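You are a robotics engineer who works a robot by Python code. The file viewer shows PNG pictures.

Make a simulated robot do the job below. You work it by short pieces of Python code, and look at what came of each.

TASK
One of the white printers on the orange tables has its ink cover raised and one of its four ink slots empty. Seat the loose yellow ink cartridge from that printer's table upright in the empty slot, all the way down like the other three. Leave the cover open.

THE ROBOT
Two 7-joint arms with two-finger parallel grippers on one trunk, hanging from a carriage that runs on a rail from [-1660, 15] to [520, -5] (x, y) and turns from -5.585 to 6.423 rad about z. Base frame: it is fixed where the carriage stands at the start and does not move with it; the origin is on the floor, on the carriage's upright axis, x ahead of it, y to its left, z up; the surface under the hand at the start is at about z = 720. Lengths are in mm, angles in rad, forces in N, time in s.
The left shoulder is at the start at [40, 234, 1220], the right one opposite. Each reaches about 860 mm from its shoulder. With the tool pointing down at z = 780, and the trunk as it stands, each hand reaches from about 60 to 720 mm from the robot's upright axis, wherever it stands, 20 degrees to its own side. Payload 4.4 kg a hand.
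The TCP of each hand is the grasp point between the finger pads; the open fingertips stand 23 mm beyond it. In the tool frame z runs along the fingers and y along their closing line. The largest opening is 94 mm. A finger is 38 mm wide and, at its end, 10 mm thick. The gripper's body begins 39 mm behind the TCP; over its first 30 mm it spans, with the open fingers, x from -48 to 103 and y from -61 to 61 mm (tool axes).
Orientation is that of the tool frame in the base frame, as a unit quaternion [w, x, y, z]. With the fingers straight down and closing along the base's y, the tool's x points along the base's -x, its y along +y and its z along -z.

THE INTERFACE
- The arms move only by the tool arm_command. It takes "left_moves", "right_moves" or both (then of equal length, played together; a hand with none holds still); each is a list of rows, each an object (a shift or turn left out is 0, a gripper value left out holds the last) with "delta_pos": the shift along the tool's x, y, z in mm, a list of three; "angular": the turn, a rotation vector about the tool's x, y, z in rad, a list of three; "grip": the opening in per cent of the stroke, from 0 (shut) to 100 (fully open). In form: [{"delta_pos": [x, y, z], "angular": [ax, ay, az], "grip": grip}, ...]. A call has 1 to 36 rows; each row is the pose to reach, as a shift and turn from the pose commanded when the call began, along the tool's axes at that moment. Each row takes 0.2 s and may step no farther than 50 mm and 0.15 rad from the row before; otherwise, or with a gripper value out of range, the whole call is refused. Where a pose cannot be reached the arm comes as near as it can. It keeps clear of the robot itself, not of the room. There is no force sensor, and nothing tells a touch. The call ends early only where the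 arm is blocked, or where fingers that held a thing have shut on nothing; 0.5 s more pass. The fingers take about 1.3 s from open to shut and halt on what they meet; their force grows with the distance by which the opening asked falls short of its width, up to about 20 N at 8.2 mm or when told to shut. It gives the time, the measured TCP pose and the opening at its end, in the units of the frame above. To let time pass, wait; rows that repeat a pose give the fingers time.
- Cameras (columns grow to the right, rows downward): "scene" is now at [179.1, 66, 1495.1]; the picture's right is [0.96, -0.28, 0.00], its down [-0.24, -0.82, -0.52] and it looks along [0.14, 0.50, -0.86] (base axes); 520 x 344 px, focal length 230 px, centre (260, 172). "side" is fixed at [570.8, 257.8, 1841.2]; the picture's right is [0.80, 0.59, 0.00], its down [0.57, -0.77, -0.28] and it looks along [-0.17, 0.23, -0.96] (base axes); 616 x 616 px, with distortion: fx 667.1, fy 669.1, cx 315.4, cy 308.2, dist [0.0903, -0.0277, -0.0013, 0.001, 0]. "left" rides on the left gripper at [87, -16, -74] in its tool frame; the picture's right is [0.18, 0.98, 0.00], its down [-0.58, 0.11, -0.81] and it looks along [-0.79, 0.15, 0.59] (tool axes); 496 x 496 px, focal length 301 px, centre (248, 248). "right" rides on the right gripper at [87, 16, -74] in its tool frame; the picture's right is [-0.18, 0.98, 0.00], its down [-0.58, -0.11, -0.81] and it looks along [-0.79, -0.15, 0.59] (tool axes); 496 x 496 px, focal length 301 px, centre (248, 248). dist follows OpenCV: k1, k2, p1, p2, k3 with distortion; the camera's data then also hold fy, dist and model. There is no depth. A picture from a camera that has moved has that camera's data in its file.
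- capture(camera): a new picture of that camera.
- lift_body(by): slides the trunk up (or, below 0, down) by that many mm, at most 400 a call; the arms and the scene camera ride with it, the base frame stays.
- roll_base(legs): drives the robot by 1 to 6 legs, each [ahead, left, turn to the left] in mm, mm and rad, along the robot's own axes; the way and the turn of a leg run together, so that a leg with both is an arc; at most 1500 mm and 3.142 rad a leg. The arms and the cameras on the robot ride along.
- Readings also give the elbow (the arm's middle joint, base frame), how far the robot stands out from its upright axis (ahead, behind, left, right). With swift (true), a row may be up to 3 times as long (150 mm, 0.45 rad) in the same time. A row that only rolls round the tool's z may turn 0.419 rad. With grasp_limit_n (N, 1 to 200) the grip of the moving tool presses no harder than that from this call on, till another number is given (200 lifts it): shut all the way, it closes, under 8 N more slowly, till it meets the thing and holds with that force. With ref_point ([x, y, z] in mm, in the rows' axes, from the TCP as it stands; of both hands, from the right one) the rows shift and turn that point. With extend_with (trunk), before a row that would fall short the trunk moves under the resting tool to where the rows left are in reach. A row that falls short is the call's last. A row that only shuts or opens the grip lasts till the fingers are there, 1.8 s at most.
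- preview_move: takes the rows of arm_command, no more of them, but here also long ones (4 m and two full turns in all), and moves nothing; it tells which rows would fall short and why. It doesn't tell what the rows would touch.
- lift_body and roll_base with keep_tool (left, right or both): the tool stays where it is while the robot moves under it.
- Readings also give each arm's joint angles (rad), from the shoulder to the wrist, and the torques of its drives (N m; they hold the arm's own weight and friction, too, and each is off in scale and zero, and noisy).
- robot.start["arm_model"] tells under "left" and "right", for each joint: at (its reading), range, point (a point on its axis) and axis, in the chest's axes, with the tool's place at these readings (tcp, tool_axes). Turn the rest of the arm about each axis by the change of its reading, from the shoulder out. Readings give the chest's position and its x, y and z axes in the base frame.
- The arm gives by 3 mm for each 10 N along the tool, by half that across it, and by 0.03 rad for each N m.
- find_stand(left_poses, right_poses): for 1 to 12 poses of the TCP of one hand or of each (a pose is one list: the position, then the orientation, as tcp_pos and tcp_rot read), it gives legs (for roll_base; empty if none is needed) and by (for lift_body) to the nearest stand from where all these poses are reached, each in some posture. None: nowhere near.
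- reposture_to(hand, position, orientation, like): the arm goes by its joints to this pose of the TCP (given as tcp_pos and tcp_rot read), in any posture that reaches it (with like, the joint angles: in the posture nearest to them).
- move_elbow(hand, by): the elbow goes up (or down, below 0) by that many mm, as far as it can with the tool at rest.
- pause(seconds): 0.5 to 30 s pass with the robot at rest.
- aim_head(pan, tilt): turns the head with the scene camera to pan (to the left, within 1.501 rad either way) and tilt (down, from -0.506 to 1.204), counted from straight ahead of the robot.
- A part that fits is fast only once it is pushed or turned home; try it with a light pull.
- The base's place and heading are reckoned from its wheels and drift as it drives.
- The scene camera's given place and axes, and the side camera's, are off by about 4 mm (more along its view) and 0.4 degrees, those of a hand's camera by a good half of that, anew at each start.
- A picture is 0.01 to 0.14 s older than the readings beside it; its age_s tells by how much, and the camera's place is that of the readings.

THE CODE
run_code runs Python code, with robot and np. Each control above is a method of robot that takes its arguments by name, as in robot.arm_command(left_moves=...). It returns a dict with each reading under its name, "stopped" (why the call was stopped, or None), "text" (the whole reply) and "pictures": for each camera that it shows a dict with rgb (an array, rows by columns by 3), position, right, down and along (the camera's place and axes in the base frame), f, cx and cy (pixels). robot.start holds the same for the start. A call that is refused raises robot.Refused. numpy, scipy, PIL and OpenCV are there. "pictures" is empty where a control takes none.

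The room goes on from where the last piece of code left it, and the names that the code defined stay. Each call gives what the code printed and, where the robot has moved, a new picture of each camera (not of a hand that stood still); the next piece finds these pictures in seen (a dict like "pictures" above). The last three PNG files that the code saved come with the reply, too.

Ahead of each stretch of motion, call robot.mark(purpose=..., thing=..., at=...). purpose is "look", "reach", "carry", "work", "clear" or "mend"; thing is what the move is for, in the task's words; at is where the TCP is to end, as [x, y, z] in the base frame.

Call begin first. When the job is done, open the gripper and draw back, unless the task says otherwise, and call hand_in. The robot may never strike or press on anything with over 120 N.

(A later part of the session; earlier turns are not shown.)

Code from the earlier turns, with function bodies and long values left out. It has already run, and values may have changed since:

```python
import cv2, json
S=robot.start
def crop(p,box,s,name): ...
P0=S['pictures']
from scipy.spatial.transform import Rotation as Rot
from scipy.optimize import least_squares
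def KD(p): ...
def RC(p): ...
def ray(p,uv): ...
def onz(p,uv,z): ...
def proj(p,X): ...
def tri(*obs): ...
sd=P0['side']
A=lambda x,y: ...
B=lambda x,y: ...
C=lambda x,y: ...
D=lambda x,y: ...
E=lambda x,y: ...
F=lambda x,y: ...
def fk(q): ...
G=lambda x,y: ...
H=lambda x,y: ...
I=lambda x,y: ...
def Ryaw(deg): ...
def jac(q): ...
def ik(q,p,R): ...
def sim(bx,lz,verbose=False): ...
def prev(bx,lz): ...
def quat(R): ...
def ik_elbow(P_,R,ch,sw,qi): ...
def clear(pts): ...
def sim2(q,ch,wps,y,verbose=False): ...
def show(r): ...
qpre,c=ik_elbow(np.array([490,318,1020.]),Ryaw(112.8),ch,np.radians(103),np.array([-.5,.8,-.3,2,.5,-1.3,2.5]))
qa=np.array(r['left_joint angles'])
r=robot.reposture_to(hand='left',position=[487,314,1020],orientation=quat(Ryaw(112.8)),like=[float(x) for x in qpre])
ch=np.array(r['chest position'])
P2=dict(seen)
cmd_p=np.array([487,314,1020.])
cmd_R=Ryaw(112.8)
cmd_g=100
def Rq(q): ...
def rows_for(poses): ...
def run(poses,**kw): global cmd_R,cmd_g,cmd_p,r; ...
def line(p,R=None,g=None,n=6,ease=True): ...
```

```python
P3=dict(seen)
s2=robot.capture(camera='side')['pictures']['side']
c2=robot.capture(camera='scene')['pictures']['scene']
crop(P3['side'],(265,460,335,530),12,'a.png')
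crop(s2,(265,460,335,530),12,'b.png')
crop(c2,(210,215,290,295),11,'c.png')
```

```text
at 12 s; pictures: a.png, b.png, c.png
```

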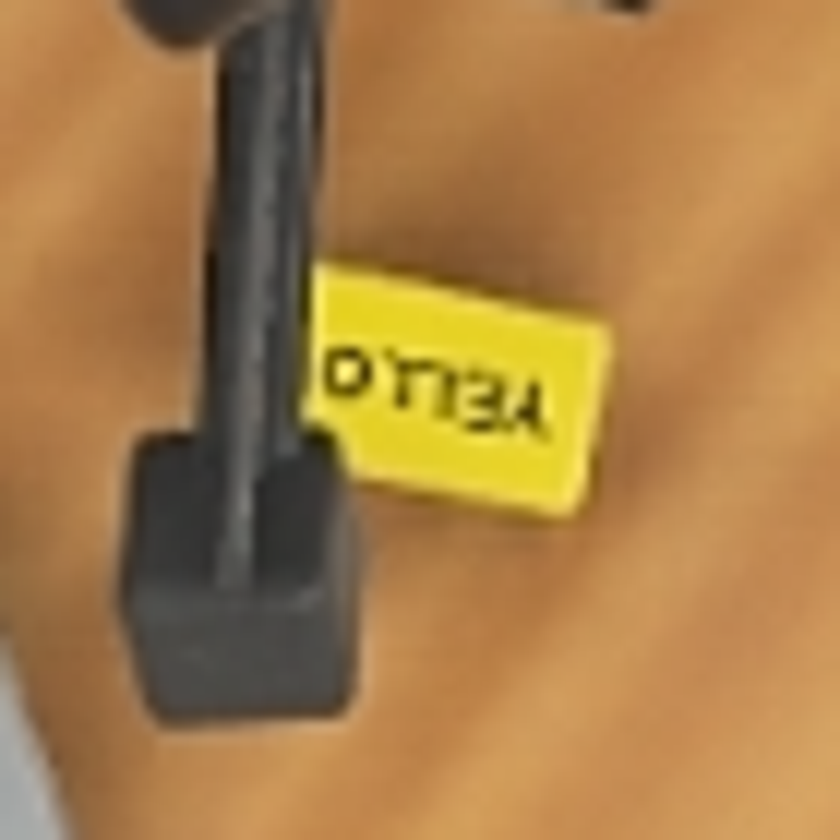

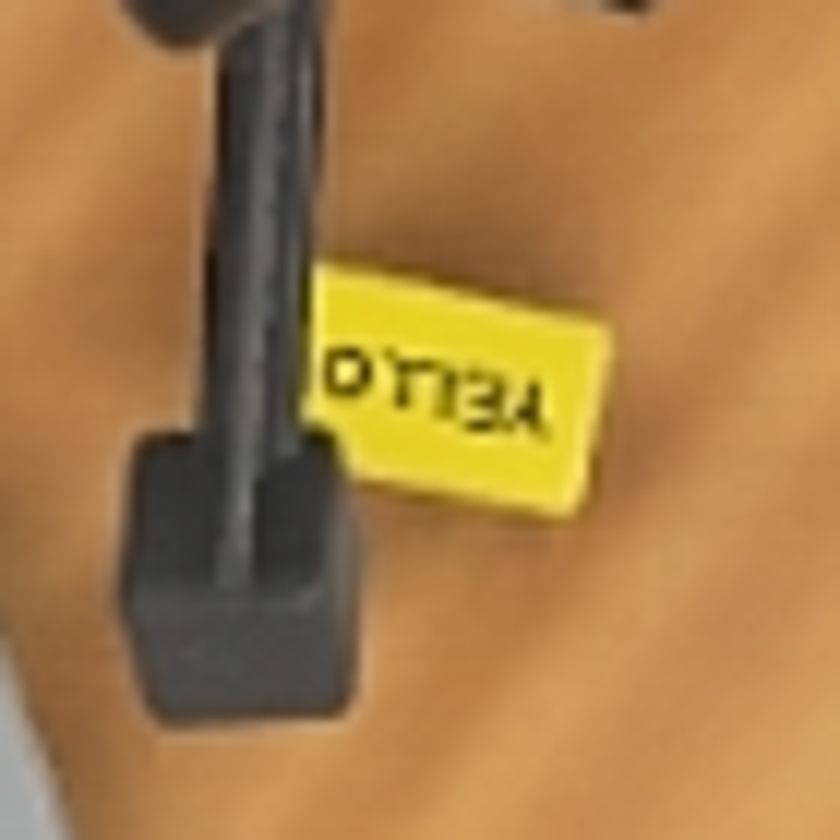

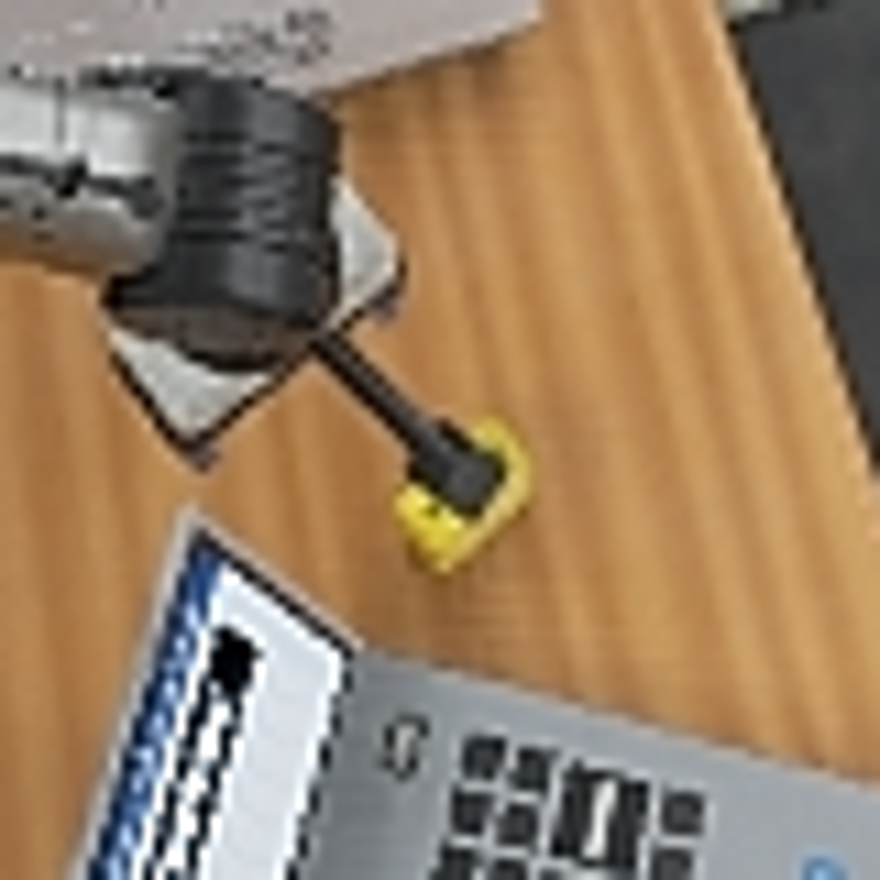

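```python
J=lambda x,y:(265+x/12,460+y/12)
for u in [(613,325),(581,497),(575,520),(316,260)]: print(onz(s2,J(*u),780),onz(s2,J(*u),720))
old=onz(sd,(310,437.2),780);new=onz(s2,J(613,325),780);print(old,new,new-old)
cc=np.array([485.3,313.1,780])+new-old;print(cc)
Rg=Ryaw(112.8)
for s in np.linspace(0,1,6):
    e=np.array([486.2,213.3,727.5])*(1-s)+np.array([453.6,235.9,967.4])*s
    print(e,Rg.T@(e-cc))
o,q=sim2(np.array(r['left_joint angles']),ch,[([cc[0],cc[1],825],112.8),(cc,112.8)],112.8,True)
pts=fk(q)[2]+ch;a,b=pts[3],pts[5];L=np.array([453.6,235.9,967.4]);u=(b-a)/np.linalg.norm(b-a)
print('corner to forearm axis',np.linalg.norm(np.cross(L-a,u)),'from wrist',(b-L)@u)
```

```text
[555.385 280.192 780.   ] [554.513 281.458 720.   ]
[564.462 261.086 780.   ] [564.104 261.271 720.   ]
[565.491 258.421 780.   ] [565.191 258.457 720.   ]
[520.173 263.995 780.   ] [517.31  264.345 720.   ]
[503.434 334.483 780.   ] [555.385 280.192 780.   ] [ 51.951 -54.291   0.   ]
[537.251 258.809 780.   ]
[486.2 213.3 727.5] [22.17  64.697 52.5  ]
[479.68 217.82 775.48] [15.477 68.956  4.52 ]
[473.16 222.34 823.46] [  8.783  73.215 -43.46 ]
[466.64 226.86 871.44] [  2.09   77.474 -91.44 ]
[460.12 231.38 919.42] [  -4.604   81.733 -139.42 ]
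[453.6 235.9 967.4] [ -11.297   85.992 -187.4  ]
     [-0.318  0.349 -0.403  1.419  0.212 -0.994  2.351] [ 297.  348. 1190.] (32, 'lap') 0.0
     [-0.24   0.296 -0.423  1.186  0.215 -0.854  2.314] [ 323.  328. 1179.] (13, 'lap') 0.0
corner to forearm axis 59.056744048848735 from wrist 68.22726609494073
at 12 s; pictures: none, as the robot has not moved
```

```python
qn=np.array(r['left_joint angles'])
def elbow_to(q,dz):
    p,R,pts=fk(q);z=pts[3][2]+dz
    def f(x):
        pp,RR,pt=fk(x);return np.r_[(pp-p)/300,Rot.from_matrix(R@RR.T).as_rotvec(),(pt[3][2]-z)/300]
    return least_squares(f,q).x
for dz in (0,8,15):
    print('dz',dz);q=elbow_to(qn,dz);print(q,fk(q)[2][3]+ch,clear(fk(q)[2]+ch))
    sim2(q,ch,[([537,257,825],112.8),([537,257,780],112.8),([545,275,960],110),([555,360,1110],100),([562,480,1130],93),([564,660,1090],91.3),([564,684,1030],91.3),([564,684,960],91.3)],112.8,True)
```

```text
dz 0
[-0.449  0.457 -0.36   1.473  0.286 -0.899  2.323] [ 259.474  386.882 1217.545] (47, 'lap')
     [-0.318  0.346 -0.404  1.42   0.208 -0.995  2.353] [ 297.  347. 1190.] (31, 'lap') 0.0
     [-0.24   0.293 -0.424  1.187  0.211 -0.855  2.316] [ 323.  327. 1179.] (12, 'lap') 0.0
     [-0.447  0.516 -0.33   1.942  0.293 -1.338  2.391] [ 265.  407. 1226.] (18, 'lap') 0.0
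     [-0.592  0.86  -0.033  2.312  0.658 -1.51   2.302] [ 270.  515. 1316.] (59, 'cov1') 0.0
     [-0.849  1.018  0.342  2.14   0.939 -1.318  1.95 ] [ 260.  556. 1391.] (94, 'cov1') 0.0
     [-0.78   1.093  0.378  1.544  1.214 -1.127  1.377] [ 288.  569. 1402.] (105, 'cov1') 0.0
     [-0.527  1.044  0.145  1.29   1.207 -1.054  1.229] [ 315.  558. 1363.] (59, 'cov1') 0.0
     [-0.289  0.923 -0.01   1.027  1.146 -0.989  1.084] [ 347.  530. 1312.] (9, 'cov1') 0.0
dz 8
[-0.398  0.553 -0.516  1.473  0.309 -0.864  2.472] [ 279.548  415.007 1225.545] (47, 'lap')
     [-0.269  0.435 -0.554  1.42   0.252 -0.969  2.486] [ 315.  374. 1196.] (35, 'lap') 0.0
     [-0.197  0.367 -0.576  1.187  0.257 -0.832  2.441] [ 337.  350. 1183.] (18, 'lap') 0.0
     [-0.384  0.64  -0.477  1.942  0.34  -1.29   2.542] [ 291.  444. 1241.] (24, 'lap') 0.0
     [-0.552  1.064 -0.191  2.312  0.701 -1.365  2.483] [ 309.  556. 1362.] (45, 'cov1') 0.0
     [-1.047  1.252  0.348  2.14   0.993 -1.088  2.12 ] [ 303.  590. 1458.] (114, 'cov1') 0.0
     [-0.982  1.3    0.31   1.544  1.4   -0.886  1.454] [ 322.  595. 1462.] (118, 'cov1') 0.0
     [-0.538  1.204 -0.081  1.289  1.394 -0.878  1.288] [ 338.  580. 1404.] (72, 'cov1') 0.0
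     [-0.269  1.021 -0.219  1.027  1.303 -0.883  1.132] [ 357.  547. 1335.] (20, 'cov1') 0.0
dz 15
[-0.338  0.627 -0.661  1.473  0.324 -0.832  2.602] [ 300.135  435.822 1232.545] (47, 'lap')
     [-0.213  0.505 -0.691  1.42   0.288 -0.943  2.602] [ 333.  395. 1202.] (37, 'lap') 0.0
     [-0.15   0.425 -0.714  1.187  0.295 -0.81   2.551] [ 352.  367. 1188.] (23, 'lap') 0.0
     [-0.308  0.737 -0.619  1.942  0.374 -1.245  2.667] [ 318.  470. 1254.] (29, 'lap') 0.0
     [-0.44   1.22  -0.392  2.312  0.716 -1.246  2.627] [ 348.  579. 1398.] (33, 'cov1') 0.0
     [-0.662  1.785 -0.426  2.14   0.932 -0.592  2.571] [ 445.  600. 1573.] (130, 'cov1') 0.0
     [-0.794  1.71  -0.37   1.544  1.875 -0.421  1.403] [ 431.  604. 1545.] (123, 'cov1') 0.0
     [-0.498  1.284 -0.238  1.289  1.494 -0.787  1.303] [ 354.  589. 1424.] (78, 'cov1') 0.0
     [-0.241  1.069 -0.34   1.027  1.385 -0.827  1.149] [ 365.  555. 1347.] (26, 'cov1') 0.0
at 12 s; pictures: none, as the robot has not moved
```

```python
robot.mark(purpose='reach',thing='yellow ink cartridge',at=[537,257,780])
run(line([536.5,256.5,822],n=5));
P4=robot.capture(camera='left')['pictures']['left']
crop(P4,(150,0,350,160),5,'a.png')
```

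```text
stopped None
t 13.7
left_tcp_pos [539.5, 256.7, 823.3]
left_tcp_rot [0.001, 0.833, -0.553, 0.0]
left_gripper_width 74.8
left_joint angles [-0.319, 0.333, -0.391, 1.405, 0.204, -0.988, 2.339]
left_joint torques [1.05, 4.14, 1.62, 5.59, 0.12, 0.14, -0.16]
left_elbow [294.2, 341.6, 1188.8]
robot x, y, heading [344.7, -6.0, -0.005]
chest position [341.0, -2.8, 1537.1]
err [3.  0.2 1.3] [-0.002  0.001  0.001]
at 14 s; pictures: scene, left, side, a.png
```

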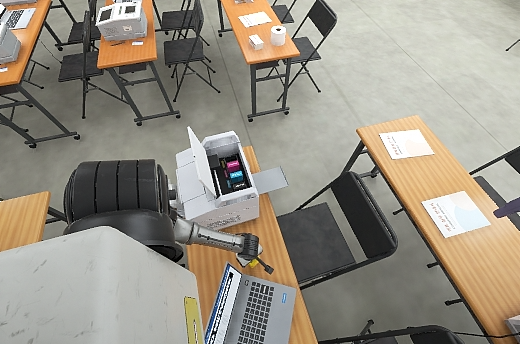

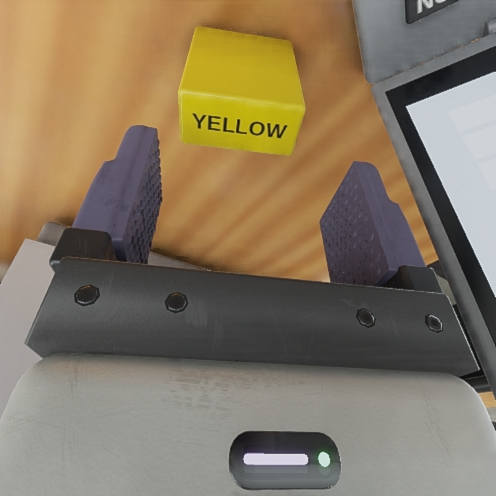

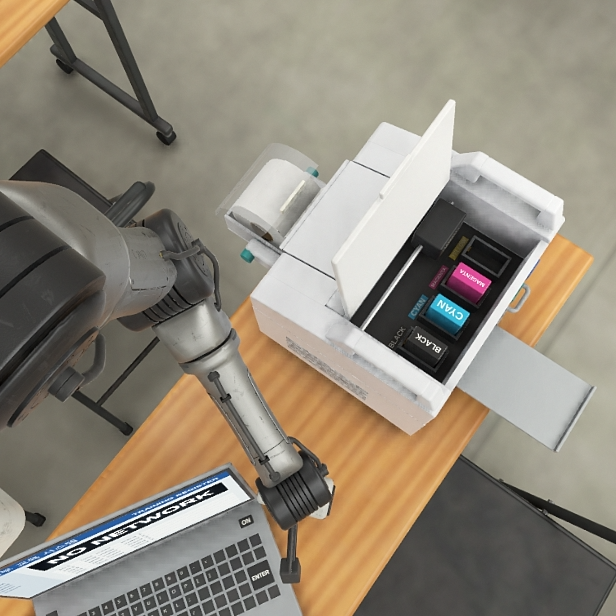

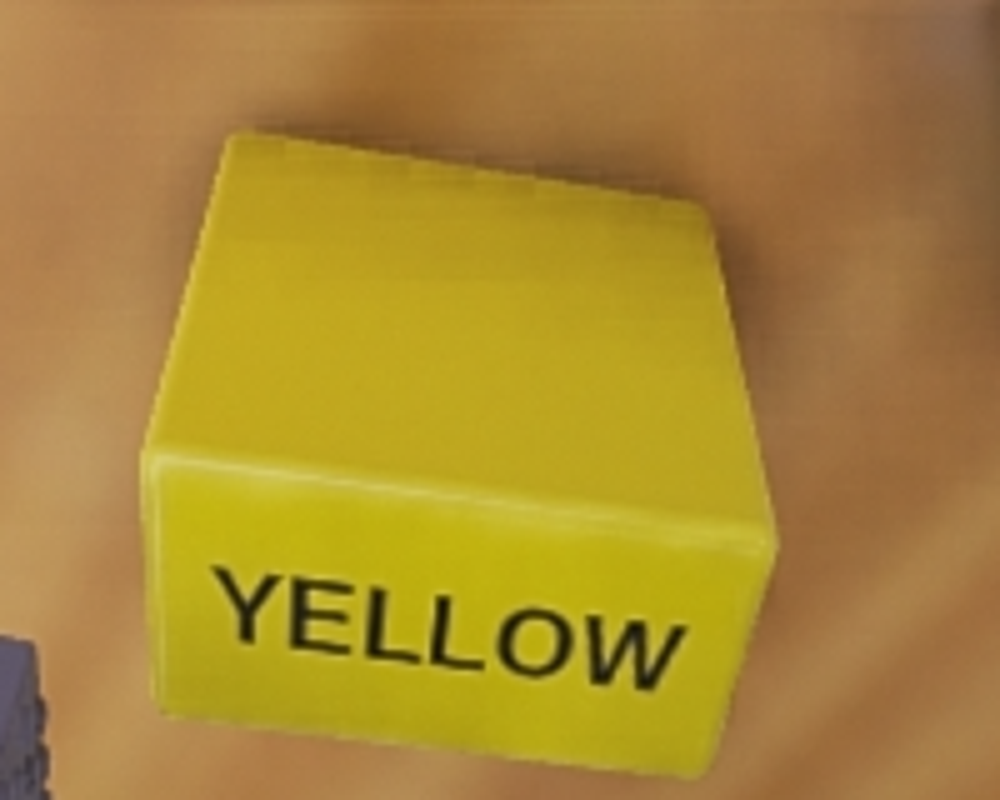

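```python
print(P4['position'],r['pictures'].keys(),seen['left']['position'])
Kk=lambda x,y:(150+x/5,y/5)
uv=np.array([Kk(139,452),Kk(782,538),Kk(708,783),Kk(153,714),Kk(229,128),Kk(708,203)])
def corners(x):
    cx,cy,zt,yaw,L,W,Hh=x;R=Rot.from_euler('z',yaw,degrees=True).as_matrix()
    c=np.array([[L/2,-W/2,0],[-L/2,-W/2,0],[-L/2,W/2,0],[L/2,W/2,0],[L/2,-W/2,-Hh],[-L/2,-W/2,-Hh]])
    return c@R.T+[cx,cy,zt]
for L in (49,50,51):
    f=least_squares(lambda x:np.r_[(proj(P4,corners(x))-uv).ravel(),(x[4]-L)*100],[537,257,780,22.8,50,24,60]);print(f.x,np.abs(f.fun).max())
Rm=Rq(r['left_tcp_rot']);print(Rm.T@(P4['position']-r['left_tcp_pos']))
tp=np.array(r['left_tcp_pos'])
for u in [(157,128),(161,199),(354,162),(320,222)]: print(Rm.T@(onz(P4,u,tp[2]-23)-tp))
print(robot.capture(camera='left')['text'])
```

```text
[585.7 181.7 896.7] dict_keys([]) [585.7 181.7 896.7]
[549.733 241.534 783.916  25.46   49.     22.629  65.083] 0.44374188526131775
[548.999 242.755 781.614  25.46   50.     23.091  66.411] 0.44374187248729413
[548.265 243.976 779.312  25.46   51.     23.553  67.739] 0.44374188661578273
[ 87.134 -13.34  -73.326]
[ 22.077 -33.645  22.968]
[-13.003 -33.878  22.929]
[21.043 41.117 23.092]
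[-14.967  41.255  23.052]
taken
at 14 s; pictures: none, as the robot has not moved
```

```python
def ymask(p):
    h=cv2.cvtColor(p['rgb'],cv2.COLOR_RGB2HSV);return (h[...,0]>=23)&(h[...,0]<=35)&(h[...,1]>150)
def cen(p):
    m=ymask(p);ys,xs=np.nonzero(m);return xs.mean(),ys.mean(),m.sum()
print(cen(P4),cen(seen['left']))
r=robot.pause(seconds=0.7);show(r)
P5=robot.capture(camera='left')['pictures']['left'];print(cen(P5),P5['position'])
```

```text
(np.float64(240.25395016712247), np.float64(93.14775144333029), np.int64(13164)) (np.float64(240.25330396475772), np.float64(93.17818623727784), np.int64(13166))
stopped None
t 14.4
left_tcp_pos [539.8, 256.7, 823.2]
left_tcp_rot [0.001, 0.833, -0.553, 0.0]
left_gripper_width 74.8
left_joint angles [-0.319, 0.333, -0.391, 1.403, 0.204, -0.986, 2.339]
left_joint torques [0.28, 4.22, 1.43, 5.96, -0.04, 0.11, -0.12]
left_elbow [294.2, 341.6, 1188.8]
robot x, y, heading [344.7, -6.0, -0.005]
chest position [341.0, -2.9, 1537.1]
(np.float64(240.972160949266), np.float64(93.67460257092873), np.int64(13147)) [586.1 181.7 896.6]
at 14 s; pictures: scene, side
```

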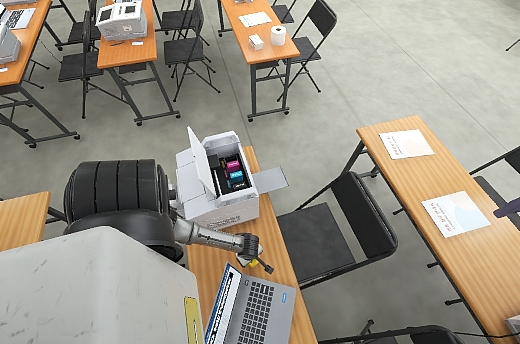

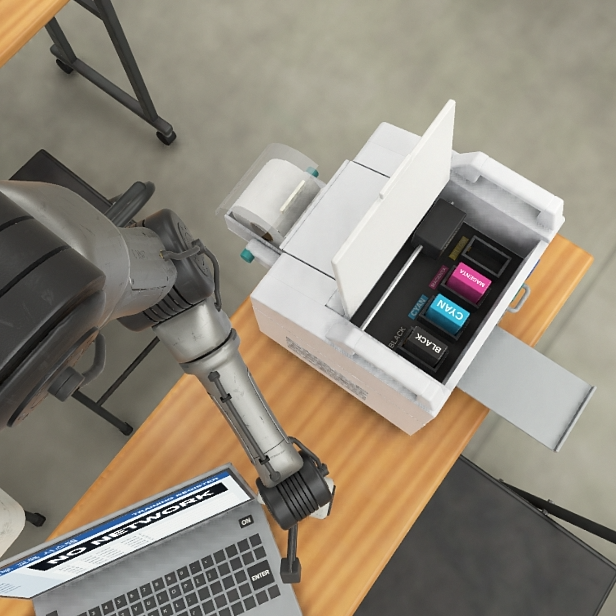

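```python
CAM=np.array([87,-16,-74.])
Rc_tool=Rq(S['left_tcp_rot']).T@RC(P0['left'])
def tcp_cam(p):
    R=RC(p)@Rc_tool.T;return p['position']-R@CAM,R
for p in (P0['left'],P2['left'],P3['left'],P5): print(tcp_cam(p)[0])
qn=np.array(r['left_joint angles']);print(fk(qn)[0]+ch)
Lc=np.array([452.5,236.5,967.4])
for dz in (0,8,13):
    print('dz',dz);q=elbow_to(qn,dz);print(q,fk(q)[2][3]+ch,clear(fk(q)[2]+ch))
    o,q=sim2(q,ch,[([548.3,246.6,781],115.5)],112.8,True)
    pts=fk(q)[2]+ch;a,b=pts[4],pts[5];u=(b-a)/np.linalg.norm(b-a);print('corner',np.linalg.norm(np.cross(Lc-a,u)),(b-Lc)@u)
    sim2(q,ch,[([560,265,960],112),([590,360,1105],102),([590,480,1125],93),([564,660,1090],91.3),([564,684,1030],91.3),([564,684,960],91.3)],115.5,True)
crop(seen['side'],(200,400,350,550),6,'a.png')
```

```text
[ 331.991  396.853 1119.066]
[ 486.76   314.003 1019.712]
[485.578 312.177 830.836]
[537.784 255.686 822.488]
[535.822 256.787 821.213]
dz 0
[-0.319  0.333 -0.391  1.403  0.204 -0.986  2.339] [ 296.315  342.681 1188.545] (28, 'lap')
     [-0.224  0.257 -0.397  1.177  0.187 -0.877  2.344] [ 328.  315. 1175.] (9, 'lap') 0.0
corner 54.840644266033856 82.71236641904285
     [-0.412  0.464 -0.317  1.924  0.273 -1.376  2.393] [ 272.  390. 1215.] (17, 'lap') 0.0
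     [-0.454  0.781 -0.051  2.237  0.656 -1.596  2.262] [ 292.  494. 1284.] (52, 'cov1') 0.0
     [-0.668  0.965  0.264  2.082  0.918 -1.415  1.903] [ 277.  544. 1356.] (73, 'cov1') 0.0
     [-0.717  1.019  0.416  1.544  1.146 -1.211  1.34 ] [ 281.  557. 1379.] (99, 'cov1') 0.0
     [-0.505  0.982  0.221  1.29   1.135 -1.121  1.197] [ 310.  547. 1346.] (53, 'cov1') 0.0
     [-0.287  0.88   0.071  1.028  1.08  -1.033  1.06 ] [ 344.  522. 1301.] (5, 'cov1') 0.0
dz 8
[-0.255  0.445 -0.584  1.403  0.261 -0.953  2.51 ] [ 319.25   377.237 1196.545] (33, 'lap')
     [-0.171  0.352 -0.591  1.177  0.252 -0.85   2.502] [ 346.  344. 1181.] (18, 'lap') 0.0
corner 63.68848675074277 76.1039749658549
     [-0.332  0.621 -0.503  1.924  0.342 -1.317  2.583] [ 305.  437. 1232.] (26, 'lap') 0.0
     [-0.397  1.014 -0.248  2.237  0.736 -1.425  2.466] [ 330.  545. 1337.] (38, 'cov1') 0.0
     [-0.838  1.296  0.168  2.082  1.023 -1.098  2.129] [ 330.  593. 1450.] (104, 'cov1') 0.0
     [-0.934  1.257  0.316  1.544  1.361 -0.936  1.442] [ 313.  591. 1450.] (116, 'cov1') 0.0
     [-0.543  1.174 -0.032  1.289  1.358 -0.912  1.279] [ 333.  576. 1397.] (70, 'cov1') 0.0
     [-0.275  1.004 -0.179  1.027  1.274 -0.902  1.125] [ 355.  544. 1331.] (18, 'cov1') 0.0
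dz 13
[-0.209  0.5   -0.696  1.403  0.289 -0.931  2.603] [ 334.449  393.582 1201.545] (36, 'lap')
     [-0.132  0.399 -0.703  1.177  0.286 -0.832  2.589] [ 358.  358. 1184.] (24, 'lap') 0.0
corner 68.49624225010116 71.80576618246313
     [-0.271  0.698 -0.616  1.924  0.374 -1.281  2.683] [ 326.  458. 1243.] (30, 'lap') 0.0
     [-0.318  1.129 -0.396  2.237  0.763 -1.333  2.567] [ 355.  565. 1366.] (30, 'cov1') 0.0
     [-0.639  1.64  -0.287  2.082  1.052 -0.761  2.374] [ 415.  606. 1533.] (122, 'cov1') 0.0
     [-0.644  1.67  -0.467  1.544  1.802 -0.469  1.434] [ 417.  605. 1539.] (123, 'cov1') 0.0
     [-0.439  1.332 -0.37   1.289  1.561 -0.729  1.307] [ 365.  593. 1435.] (81, 'cov1') 0.0
     [-0.211  1.103 -0.438  1.027  1.447 -0.786  1.158] [ 371.  560. 1355.] (31, 'cov1') 0.0
at 14 s; pictures: a.png
```

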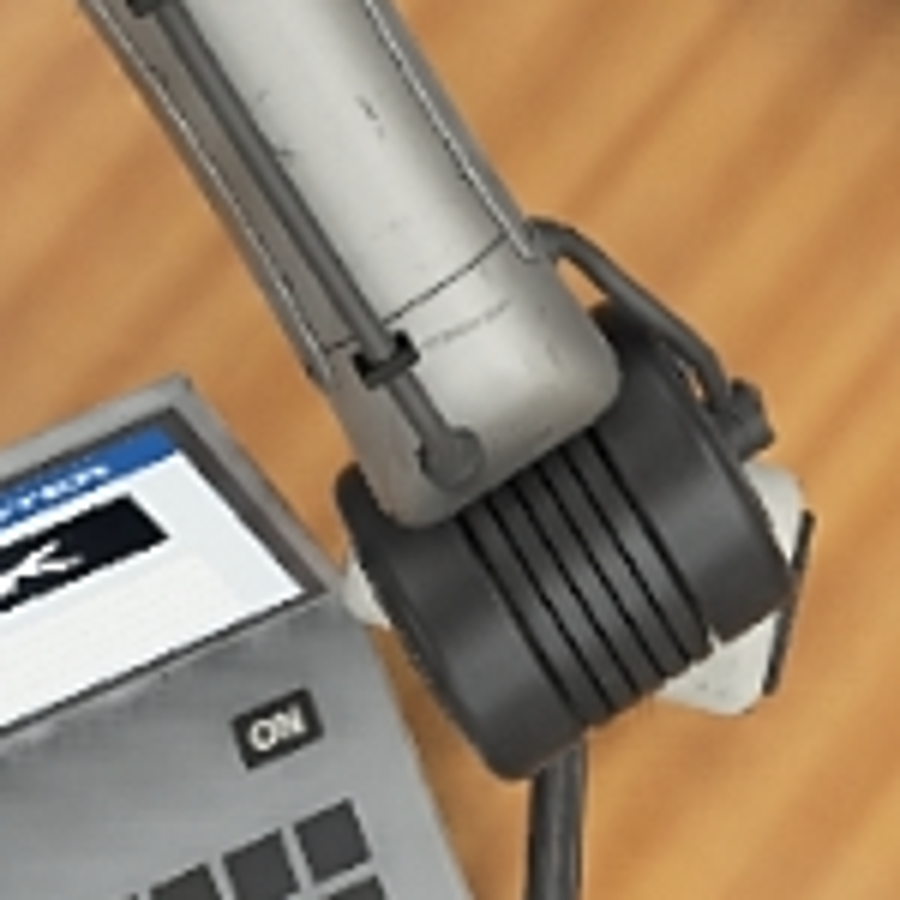

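```python
robot.mark(purpose='reach',thing='yellow ink cartridge',at=[548,246,780])
r=robot.move_elbow(hand='left',by=9);show(r)
run(line([548,246,780],R=Ryaw(115.5),n=5));
P6=robot.capture(camera='left')['pictures']['left'];print(tcp_cam(P6))
crop(P6,(130,40,380,290),4,'a.png')
```

```text
stopped None
t 15.2
left_tcp_pos [539.9, 256.7, 823.2]
left_tcp_rot [0.0, 0.833, -0.553, 0.0]
left_gripper_width 74.8
left_joint angles [-0.281, 0.407, -0.513, 1.403, 0.241, -0.967, 2.449]
left_joint torques [0.95, 4.19, 2.2, 5.8, 0.05, 0.12, -0.18]
left_elbow [309.1, 367.3, 1192.8]
robot x, y, heading [344.7, -6.0, -0.005]
chest position [341.0, -3.0, 1537.2]
stopped None
t 16.7
left_tcp_pos [548.6, 246.4, 780.0]
left_tcp_rot [0.002, 0.845, -0.535, -0.001]
left_gripper_width 74.8
left_joint angles [-0.188, 0.323, -0.532, 1.168, 0.236, -0.853, 2.449]
left_joint torques [2.41, 3.84, 1.67, 4.91, -0.06, 0.25, -0.11]
left_elbow [343.3, 335.4, 1178.4]
robot x, y, heading [344.7, -6.0, -0.005]
chest position [341.0, -3.0, 1537.1]
err [0.6 0.4 0. ] [-0.002  0.004 -0.003]
(array([548.271, 246.425, 779.298]), array([[ 0.427, -0.904,  0.   ],
       [-0.904, -0.427,  0.   ],
       [-0.   , -0.   , -1.   ]]))
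at 17 s; pictures: scene, left, side, a.png
```

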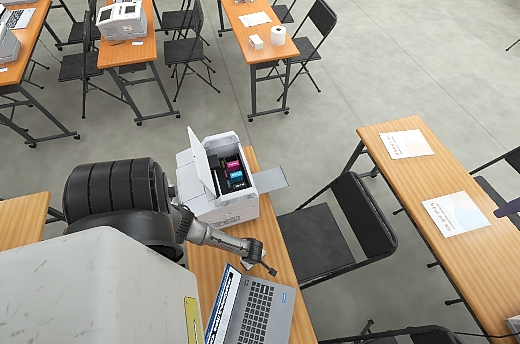

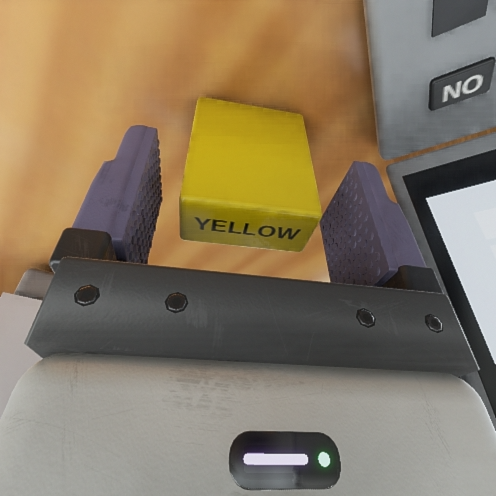

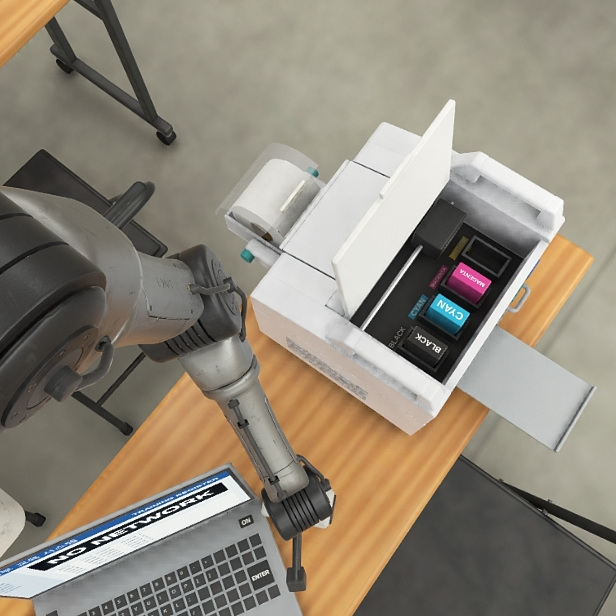

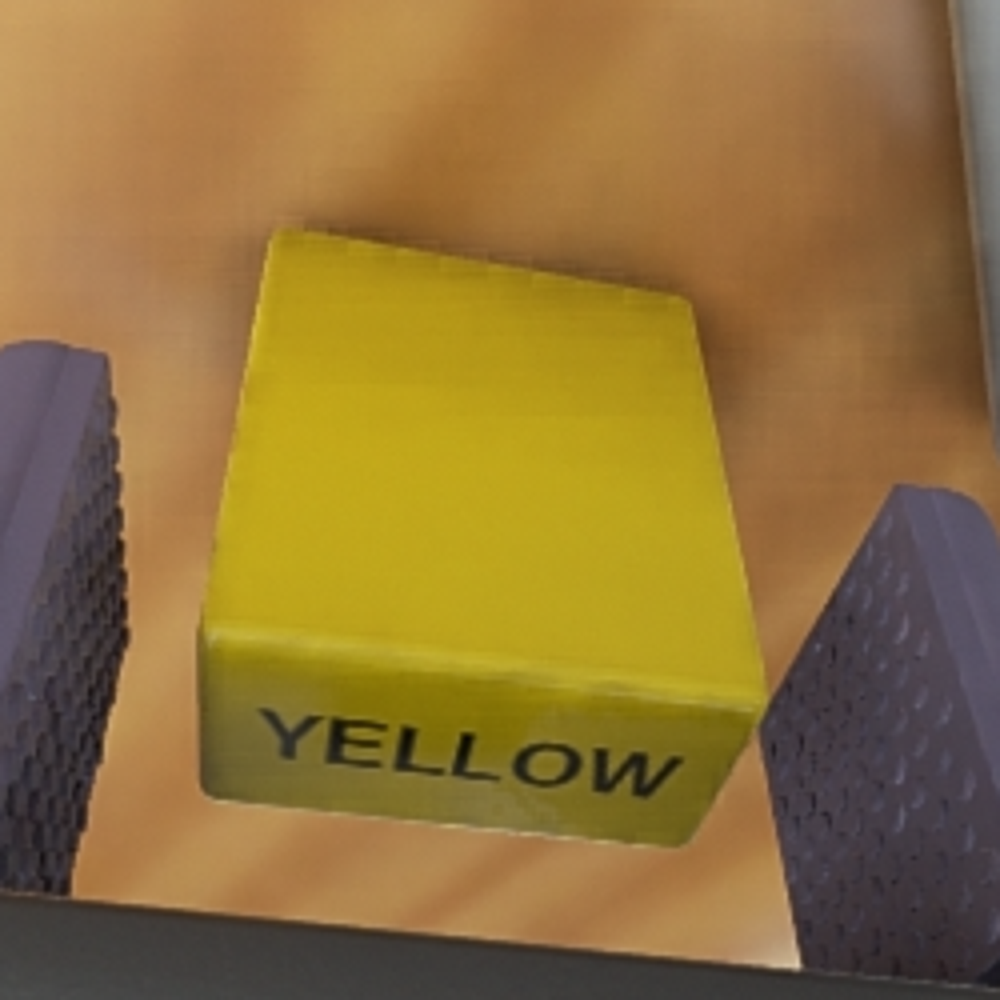

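```python
Lk=lambda x,y:(130+x/4,40+y/4)
uv6=np.array([Lk(198,630),Lk(770,700),Lk(690,850),Lk(198,797),Lk(273,227),Lk(693,301)])
f=least_squares(lambda x:np.r_[(proj(P6,corners(x))-uv6).ravel(),(x[4]-50)*100],[537,257,780,22.8,50,24,60]);print(f.x,np.abs(f.fun).max())
if np.linalg.norm(f.x[:2]-[549,243])<4:
    robot.mark(purpose='reach',thing='yellow ink cartridge',at=[548,246,780])
    run([(cmd_p,cmd_R,0)])
    P7=robot.capture(camera='left')['pictures']['left'];crop(P7,(130,40,380,290),4,'a.png')
    sim2(np.array(r['left_joint angles']),ch,[([556,262,960],113),([580,350,1110],102),([580,450,1135],94),([566,600,1115],91.3),([563,686,1060],91.3),([563,686,960],91.3)],115.5,True)
```

```text
[549.404 244.146 781.108  25.797  50.     22.958  64.954] 0.4777521978430741
stopped None
t 18.1
left_tcp_pos [548.7, 246.6, 780.0]
left_tcp_rot [0.002, 0.845, -0.535, -0.001]
left_gripper_width 49.4
left_joint angles [-0.188, 0.323, -0.532, 1.168, 0.236, -0.853, 2.449]
left_joint torques [1.73, 3.67, 1.62, 5.55, -0.01, 0.14, -0.08]
left_elbow [343.3, 335.4, 1178.4]
robot x, y, heading [344.7, -6.0, -0.005]
chest position [341.0, -2.9, 1537.0]
err [0.7 0.6 0. ] [-0.002  0.004 -0.003]
     [-0.372  0.566 -0.44   1.93   0.31  -1.338  2.542] [ 290.  421. 1226.] (22, 'lap') 0.0
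     [-0.447  0.935 -0.179  2.28   0.693 -1.499  2.431] [ 311.  530. 1320.] (47, 'cov1') 0.0
     [-0.772  1.15   0.187  2.183  0.94  -1.273  2.145] [ 300.  576. 1410.] (96, 'cov1') 0.0
     [-0.958  1.136  0.456  1.792  1.174 -1.116  1.614] [ 278.  577. 1431.] (129, 'cov1') 0.0
     [-0.673  1.156  0.179  1.372  1.315 -1.002  1.291] [ 314.  576. 1404.] (88, 'cov1') 0.0
     [-0.284  0.963 -0.09   1.019  1.213 -0.946  1.097] [ 351.  537. 1321.] (13, 'cov1') 0.0
at 18 s; pictures: scene, left, side, a.png
```

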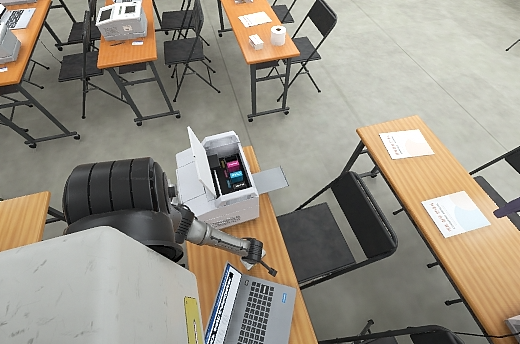

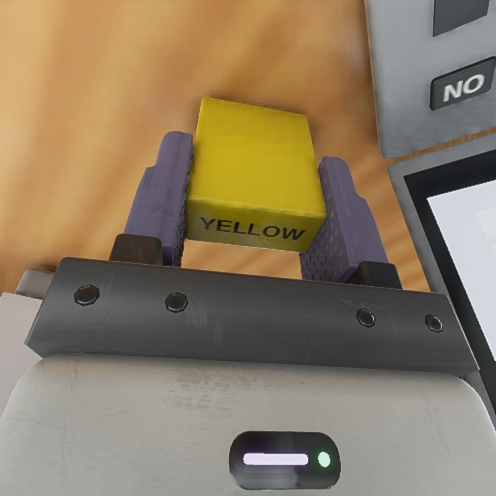

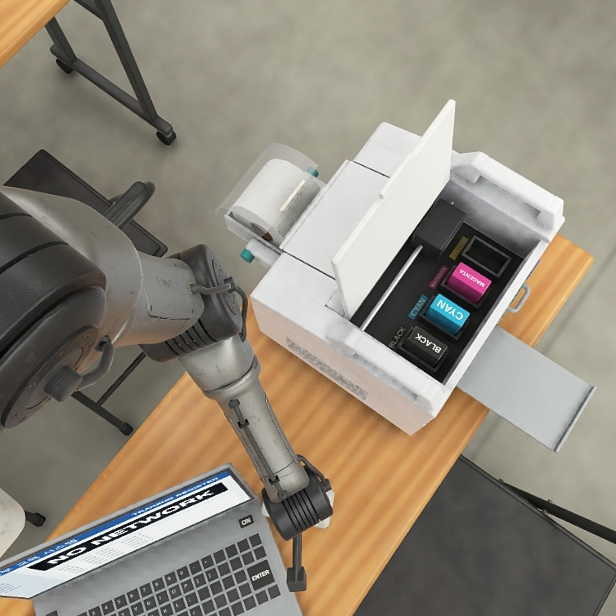

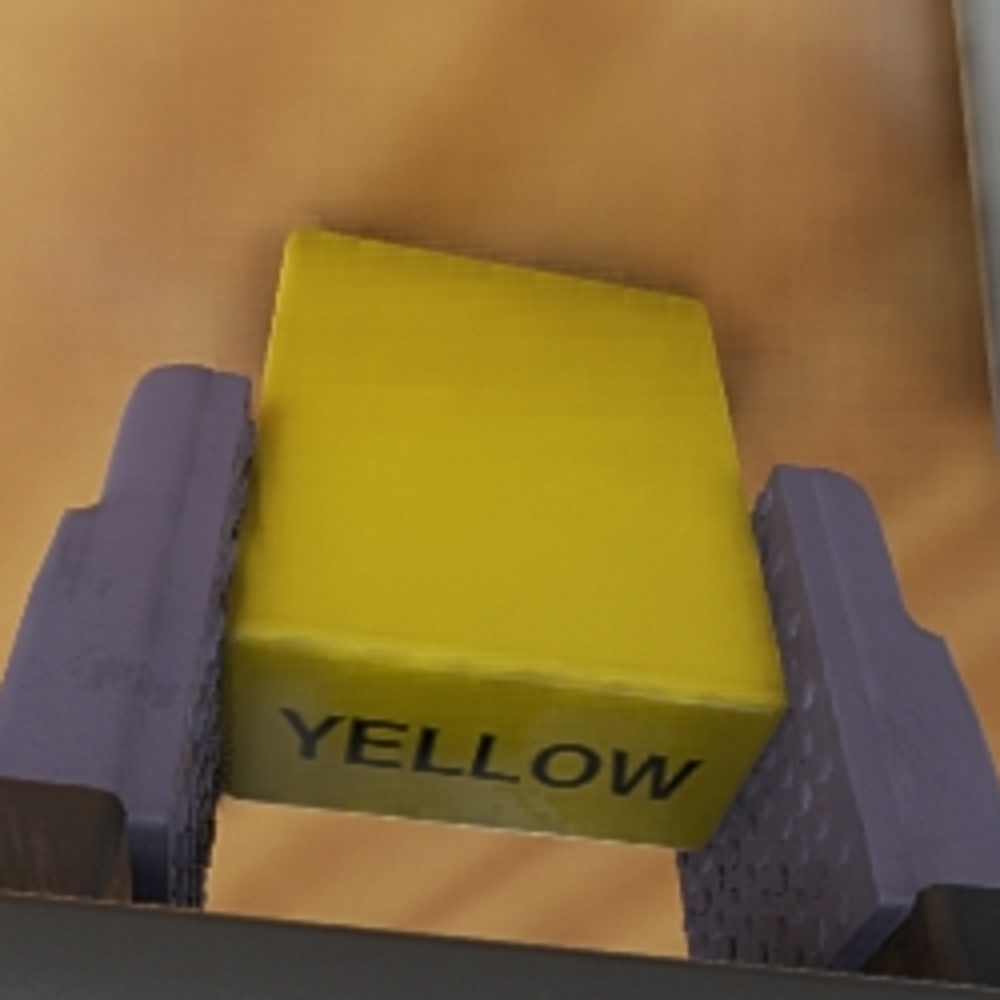

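```python
from scipy.interpolate import PchipInterpolator
def spline(wps,n):
    W=np.array(wps,float);d=np.r_[0,np.cumsum(np.linalg.norm(np.diff(W[:,:3],axis=0),axis=1))]
    sp=PchipInterpolator(d,W)
    v=np.minimum(1,np.minimum((np.arange(n)+1)/4,(n-np.arange(n))/5));s=np.cumsum(v)/v.sum()*d[-1]
    return [(x[:3],Ryaw(x[3]),None) for x in sp(s)]
path=spline([[548,246,780,115.5],[550,249,860,115],[560,275,1000,110],[574,350,1110,102],[576,445,1133,95],[567,590,1110,91.3],[563,686,1050,91.3]],24)
print(max(np.linalg.norm(a[0]-b[0]) for a,b in zip(path,path[1:])))
t=robot.preview_move(left_moves=rows_for(path))['text'];print(t)
if 'every row' in t:
    robot.mark(purpose='carry',thing='yellow ink cartridge',at=[563,686,958])
    run(path)
    P8=robot.capture(camera='left')['pictures']['left'];crop(P8,(130,0,380,250),4,'a.png');print(tcp_cam(P8))
```

```text
38.53000438266513
every row is in reach
stopped None
t 23.4
left_tcp_pos [563.8, 685.1, 1049.5]
left_tcp_rot [-0.002, 0.716, -0.698, 0.0]
left_gripper_width 49.4
left_joint angles [-0.599, 1.047, 0.239, 1.349, 1.201, -1.089, 1.246]
left_joint torques [1.8, 17.85, 7.46, 2.24, -0.05, 0.24, -0.2]
left_elbow [308.6, 559.7, 1372.1]
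robot x, y, heading [344.7, -6.0, -0.005]
chest position [341.0, -3.0, 1537.0]
err [ 0.8 -0.9 -0.5] [ 0.003 -0.003  0.003]
(array([ 564.524,  684.471, 1050.59 ]), array([[ 0.023, -1.   ,  0.006],
       [-1.   , -0.023,  0.001],
       [-0.001, -0.006, -1.   ]]))
at 23 s; pictures: scene, left, side, a.png
```

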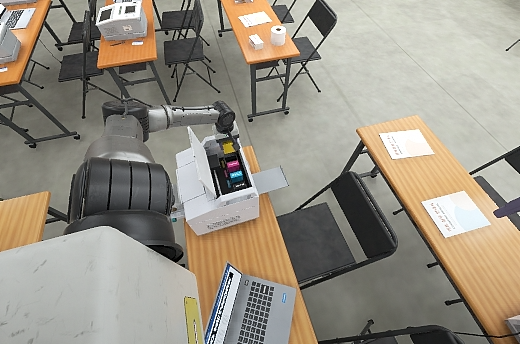

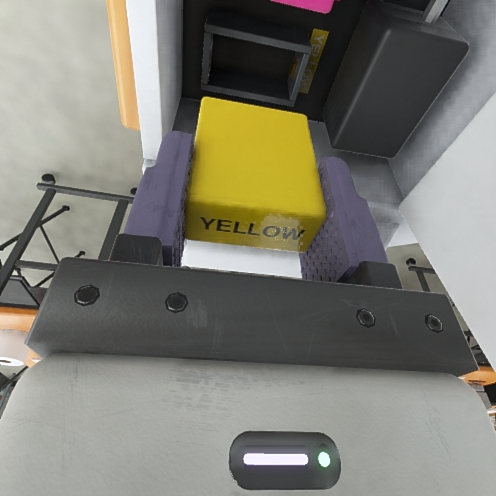

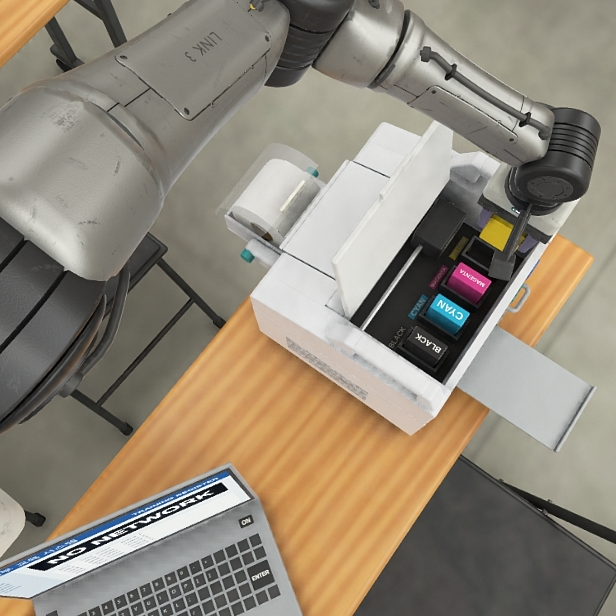

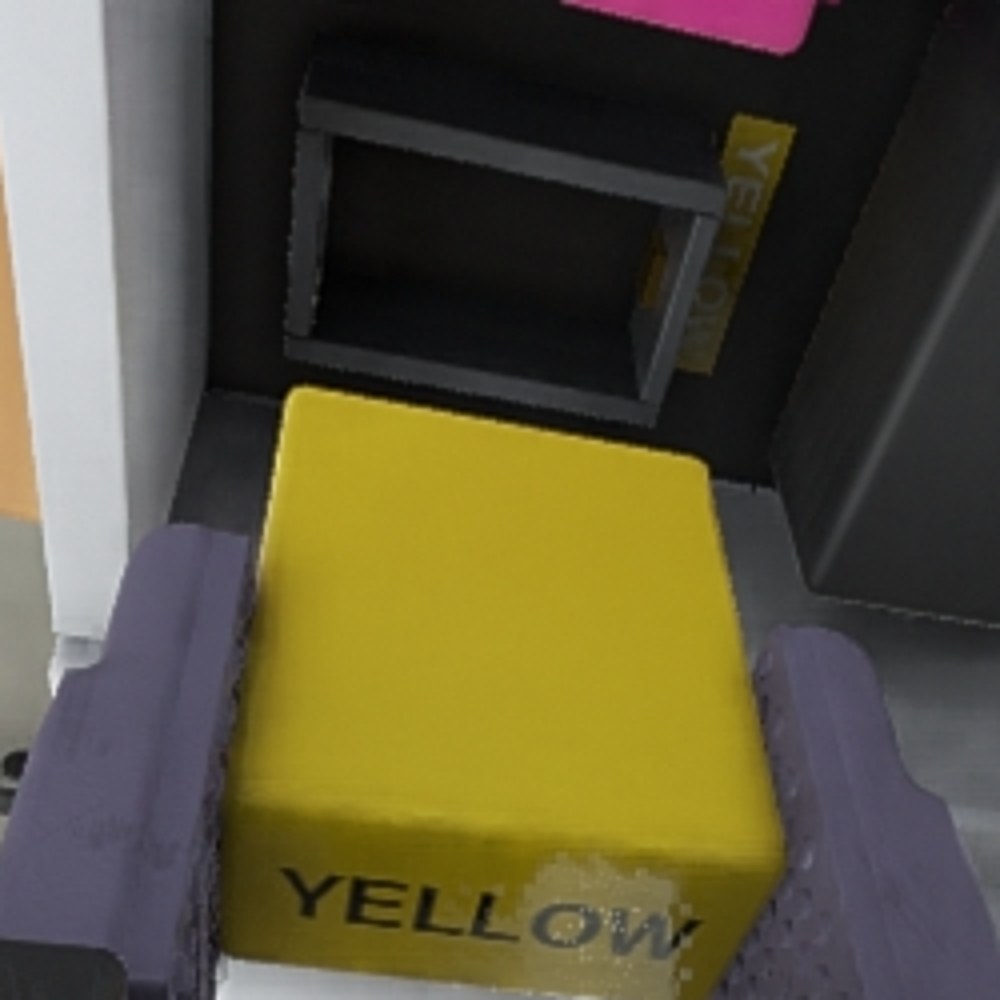

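```python
Mk=lambda x,y:(130+x/4,y/4)
outer=np.array([Mk(301,94),Mk(724,184),Mk(652,423),Mk(285,355)]);inner=np.array([Mk(333,135),Mk(688,210),Mk(637,401),Mk(311,338)])
for z in (918,922,926):
    O=np.array([onz(P8,u,z) for u in outer]);N=np.array([onz(P8,u,z) for u in inner])
    print(z,O.mean(0),N.mean(0),[round(np.linalg.norm(O[i]-O[i-1]),1) for i in range(4)],[round(np.linalg.norm(N[i]-N[i-1]),1) for i in range(4)],
      [round(np.degrees(np.arctan2(*(a-b)[1::-1])),2) for a,b in [(O[0],O[1]),(O[3],O[2]),(N[0],N[1]),(N[3],N[2]),(O[3],O[0]),(O[2],O[1])]])
uv7=np.array([Lk(219,631),Lk(790,703),Lk(707,852),Lk(216,799),Lk(287,228),Lk(707,303)])
f=least_squares(lambda x:np.r_[(proj(P7,corners(x))-uv7).ravel(),(x[4]-50)*100],[537,257,780,22.8,50,24,60]);print(f.x,np.abs(f.fun).max())
cb=np.array([f.x[0],f.x[1],f.x[2]-f.x[6]]);cb_cam=RC(P7).T@(cb-P7['position']);ct_cam=RC(P7).T@(f.x[:3]-P7['position'])
cax_cam=RC(P7).T@np.array([np.cos(np.radians(f.x[3])),np.sin(np.radians(f.x[3])),0])
def cart(p):
    a=RC(p)@cax_cam;return p['position']+RC(p)@cb_cam,p['position']+RC(p)@ct_cam,np.degrees(np.arctan2(a[1],a[0]))
print(cart(P8),cen(P7),cen(P8))
qn=np.array(r['left_joint angles'])
for dz in (0,30,50):
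    o,q=sim2(elbow_to(qn,dz),ch,[([563,686,955],91.3)],91.3,True)
    pts=fk(q)[2]+ch;a,b=pts[4],pts[5];u=(b-a)/np.linalg.norm(b-a)
    print(dz,min((round(np.linalg.norm(np.cross(np.array([433,y,1150])-a,u)),1),y,round((b-[433,y,1150])@u)) for y in range(476,725,4)))
```

```text
918 [561.338 682.901 918.   ] [561.043 683.318 918.   ] [np.float64(37.6), np.float64(63.8), np.float64(37.8), np.float64(64.4)] [np.float64(29.8), np.float64(54.6), np.float64(30.1), np.float64(56.6)] [np.float64(1.74), np.float64(1.55), np.float64(1.62), np.float64(1.25), np.float64(91.35), np.float64(92.22)]
922 [561.74  681.253 922.   ] [561.45  681.662 922.   ] [np.float64(36.9), np.float64(62.6), np.float64(37.1), np.float64(63.2)] [np.float64(29.2), np.float64(53.6), np.float64(29.5), np.float64(55.5)] [np.float64(1.74), np.float64(1.55), np.float64(1.62), np.float64(1.25), np.float64(91.35), np.float64(92.22)]
926 [562.142 679.606 926.   ] [561.858 680.006 926.   ] [np.float64(36.1), np.float64(61.4), np.float64(36.3), np.float64(61.9)] [np.float64(28.6), np.float64(52.5), np.float64(29.0), np.float64(54.4)] [np.float64(1.74), np.float64(1.55), np.float64(1.62), np.float64(1.25), np.float64(91.35), np.float64(92.22)]
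[548.116 243.328 781.328  25.722  50.     22.956  64.888] 0.4507632715484533
(array([563.256, 681.644, 987.733]), array([ 562.925,  681.574, 1052.623]), np.float64(1.7323836603310854)) (np.float64(255.46582117945465), np.float64(173.83792010145848), np.int64(15770)) (np.float64(252.64597254282592), np.float64(169.31508929656178), np.int64(16462))
     [-0.27   0.901  0.009  0.996  1.126 -0.996  1.055] [ 349.  525. 1305.] (5, 'cov1') 0.0
0 (np.float64(52.0), 624, 138)
     [-0.265  0.961 -0.117  0.996  1.224 -0.933  1.087] [ 354.  536. 1319.] (11, 'cov1') 0.0
30 (np.float64(59.0), 632, 132)
     [-0.254  0.998 -0.2    0.996  1.286 -0.892  1.104] [ 358.  543. 1328.] (15, 'cov1') 0.0
50 (np.float64(63.3), 640, 127)
at 23 s; pictures: none, as the robot has not moved
```

```python
robot.mark(purpose='carry',thing='yellow ink cartridge',at=[562,685,958])
r=robot.move_elbow(hand='left',by=60);show(r)
run(line([562,685.5,995],n=5))
P9=robot.capture(camera='left')['pictures']['left'];crop(P9,(160,10,360,170),5,'a.png');print(tcp_cam(P9),cart(P9))
o,q=sim2(np.array(r['left_joint angles']),ch,[([563,686,955],91.3)],91.3,True)
pts=fk(q)[2]+ch;a,b=pts[4],pts[5];u=(b-a)/np.linalg.norm(b-a)
print(min((round(np.linalg.norm(np.cross(np.array([433,y,1150])-a,u)),1),y,round((b-[433,y,1150])@u)) for y in range(476,725,4)))
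```

```text
stopped None
t 24.5
left_tcp_pos [563.7, 685.2, 1049.0]
left_tcp_rot [-0.002, 0.716, -0.698, 0.0]
left_gripper_width 49.4
left_joint angles [-0.653, 1.288, -0.051, 1.347, 1.471, -0.822, 1.323]
left_joint torques [1.82, 17.56, 7.4, 0.71, -0.1, 0.11, -0.15]
left_elbow [343.3, 589.7, 1434.0]
robot x, y, heading [344.7, -6.0, -0.005]
chest position [340.9, -3.0, 1537.0]
stopped None
t 26.5
left_tcp_pos [561.8, 685.6, 996.3]
left_tcp_rot [-0.002, 0.716, -0.698, 0.0]
left_gripper_width 49.4
left_joint angles [-0.403, 1.127, -0.188, 1.169, 1.37, -0.857, 1.218]
left_joint torques [3.17, 19.62, 6.96, 0.79, 0.06, 0.08, -0.14]
left_elbow [346.2, 566.2, 1376.8]
robot x, y, heading [344.7, -6.0, -0.005]
chest position [341.0, -2.9, 1537.0]
err [-0.2  0.1  1.3] [ 0.003 -0.003  0.003]
(array([561.34 , 684.774, 995.002]), array([[ 0.024, -1.   ,  0.006],
       [-1.   , -0.024,  0.001],
       [-0.001, -0.006, -1.   ]])) (array([560.108, 681.96 , 932.147]), array([559.745, 681.874, 997.033]), np.float64(1.807529055904844))
     [-0.245  1.02  -0.254  0.996  1.324 -0.867  1.113] [ 361.  546. 1333.] (18, 'cov1') 0.0
(np.float64(66.1), 640, 125)
at 27 s; pictures: scene, left, side, a.png
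```

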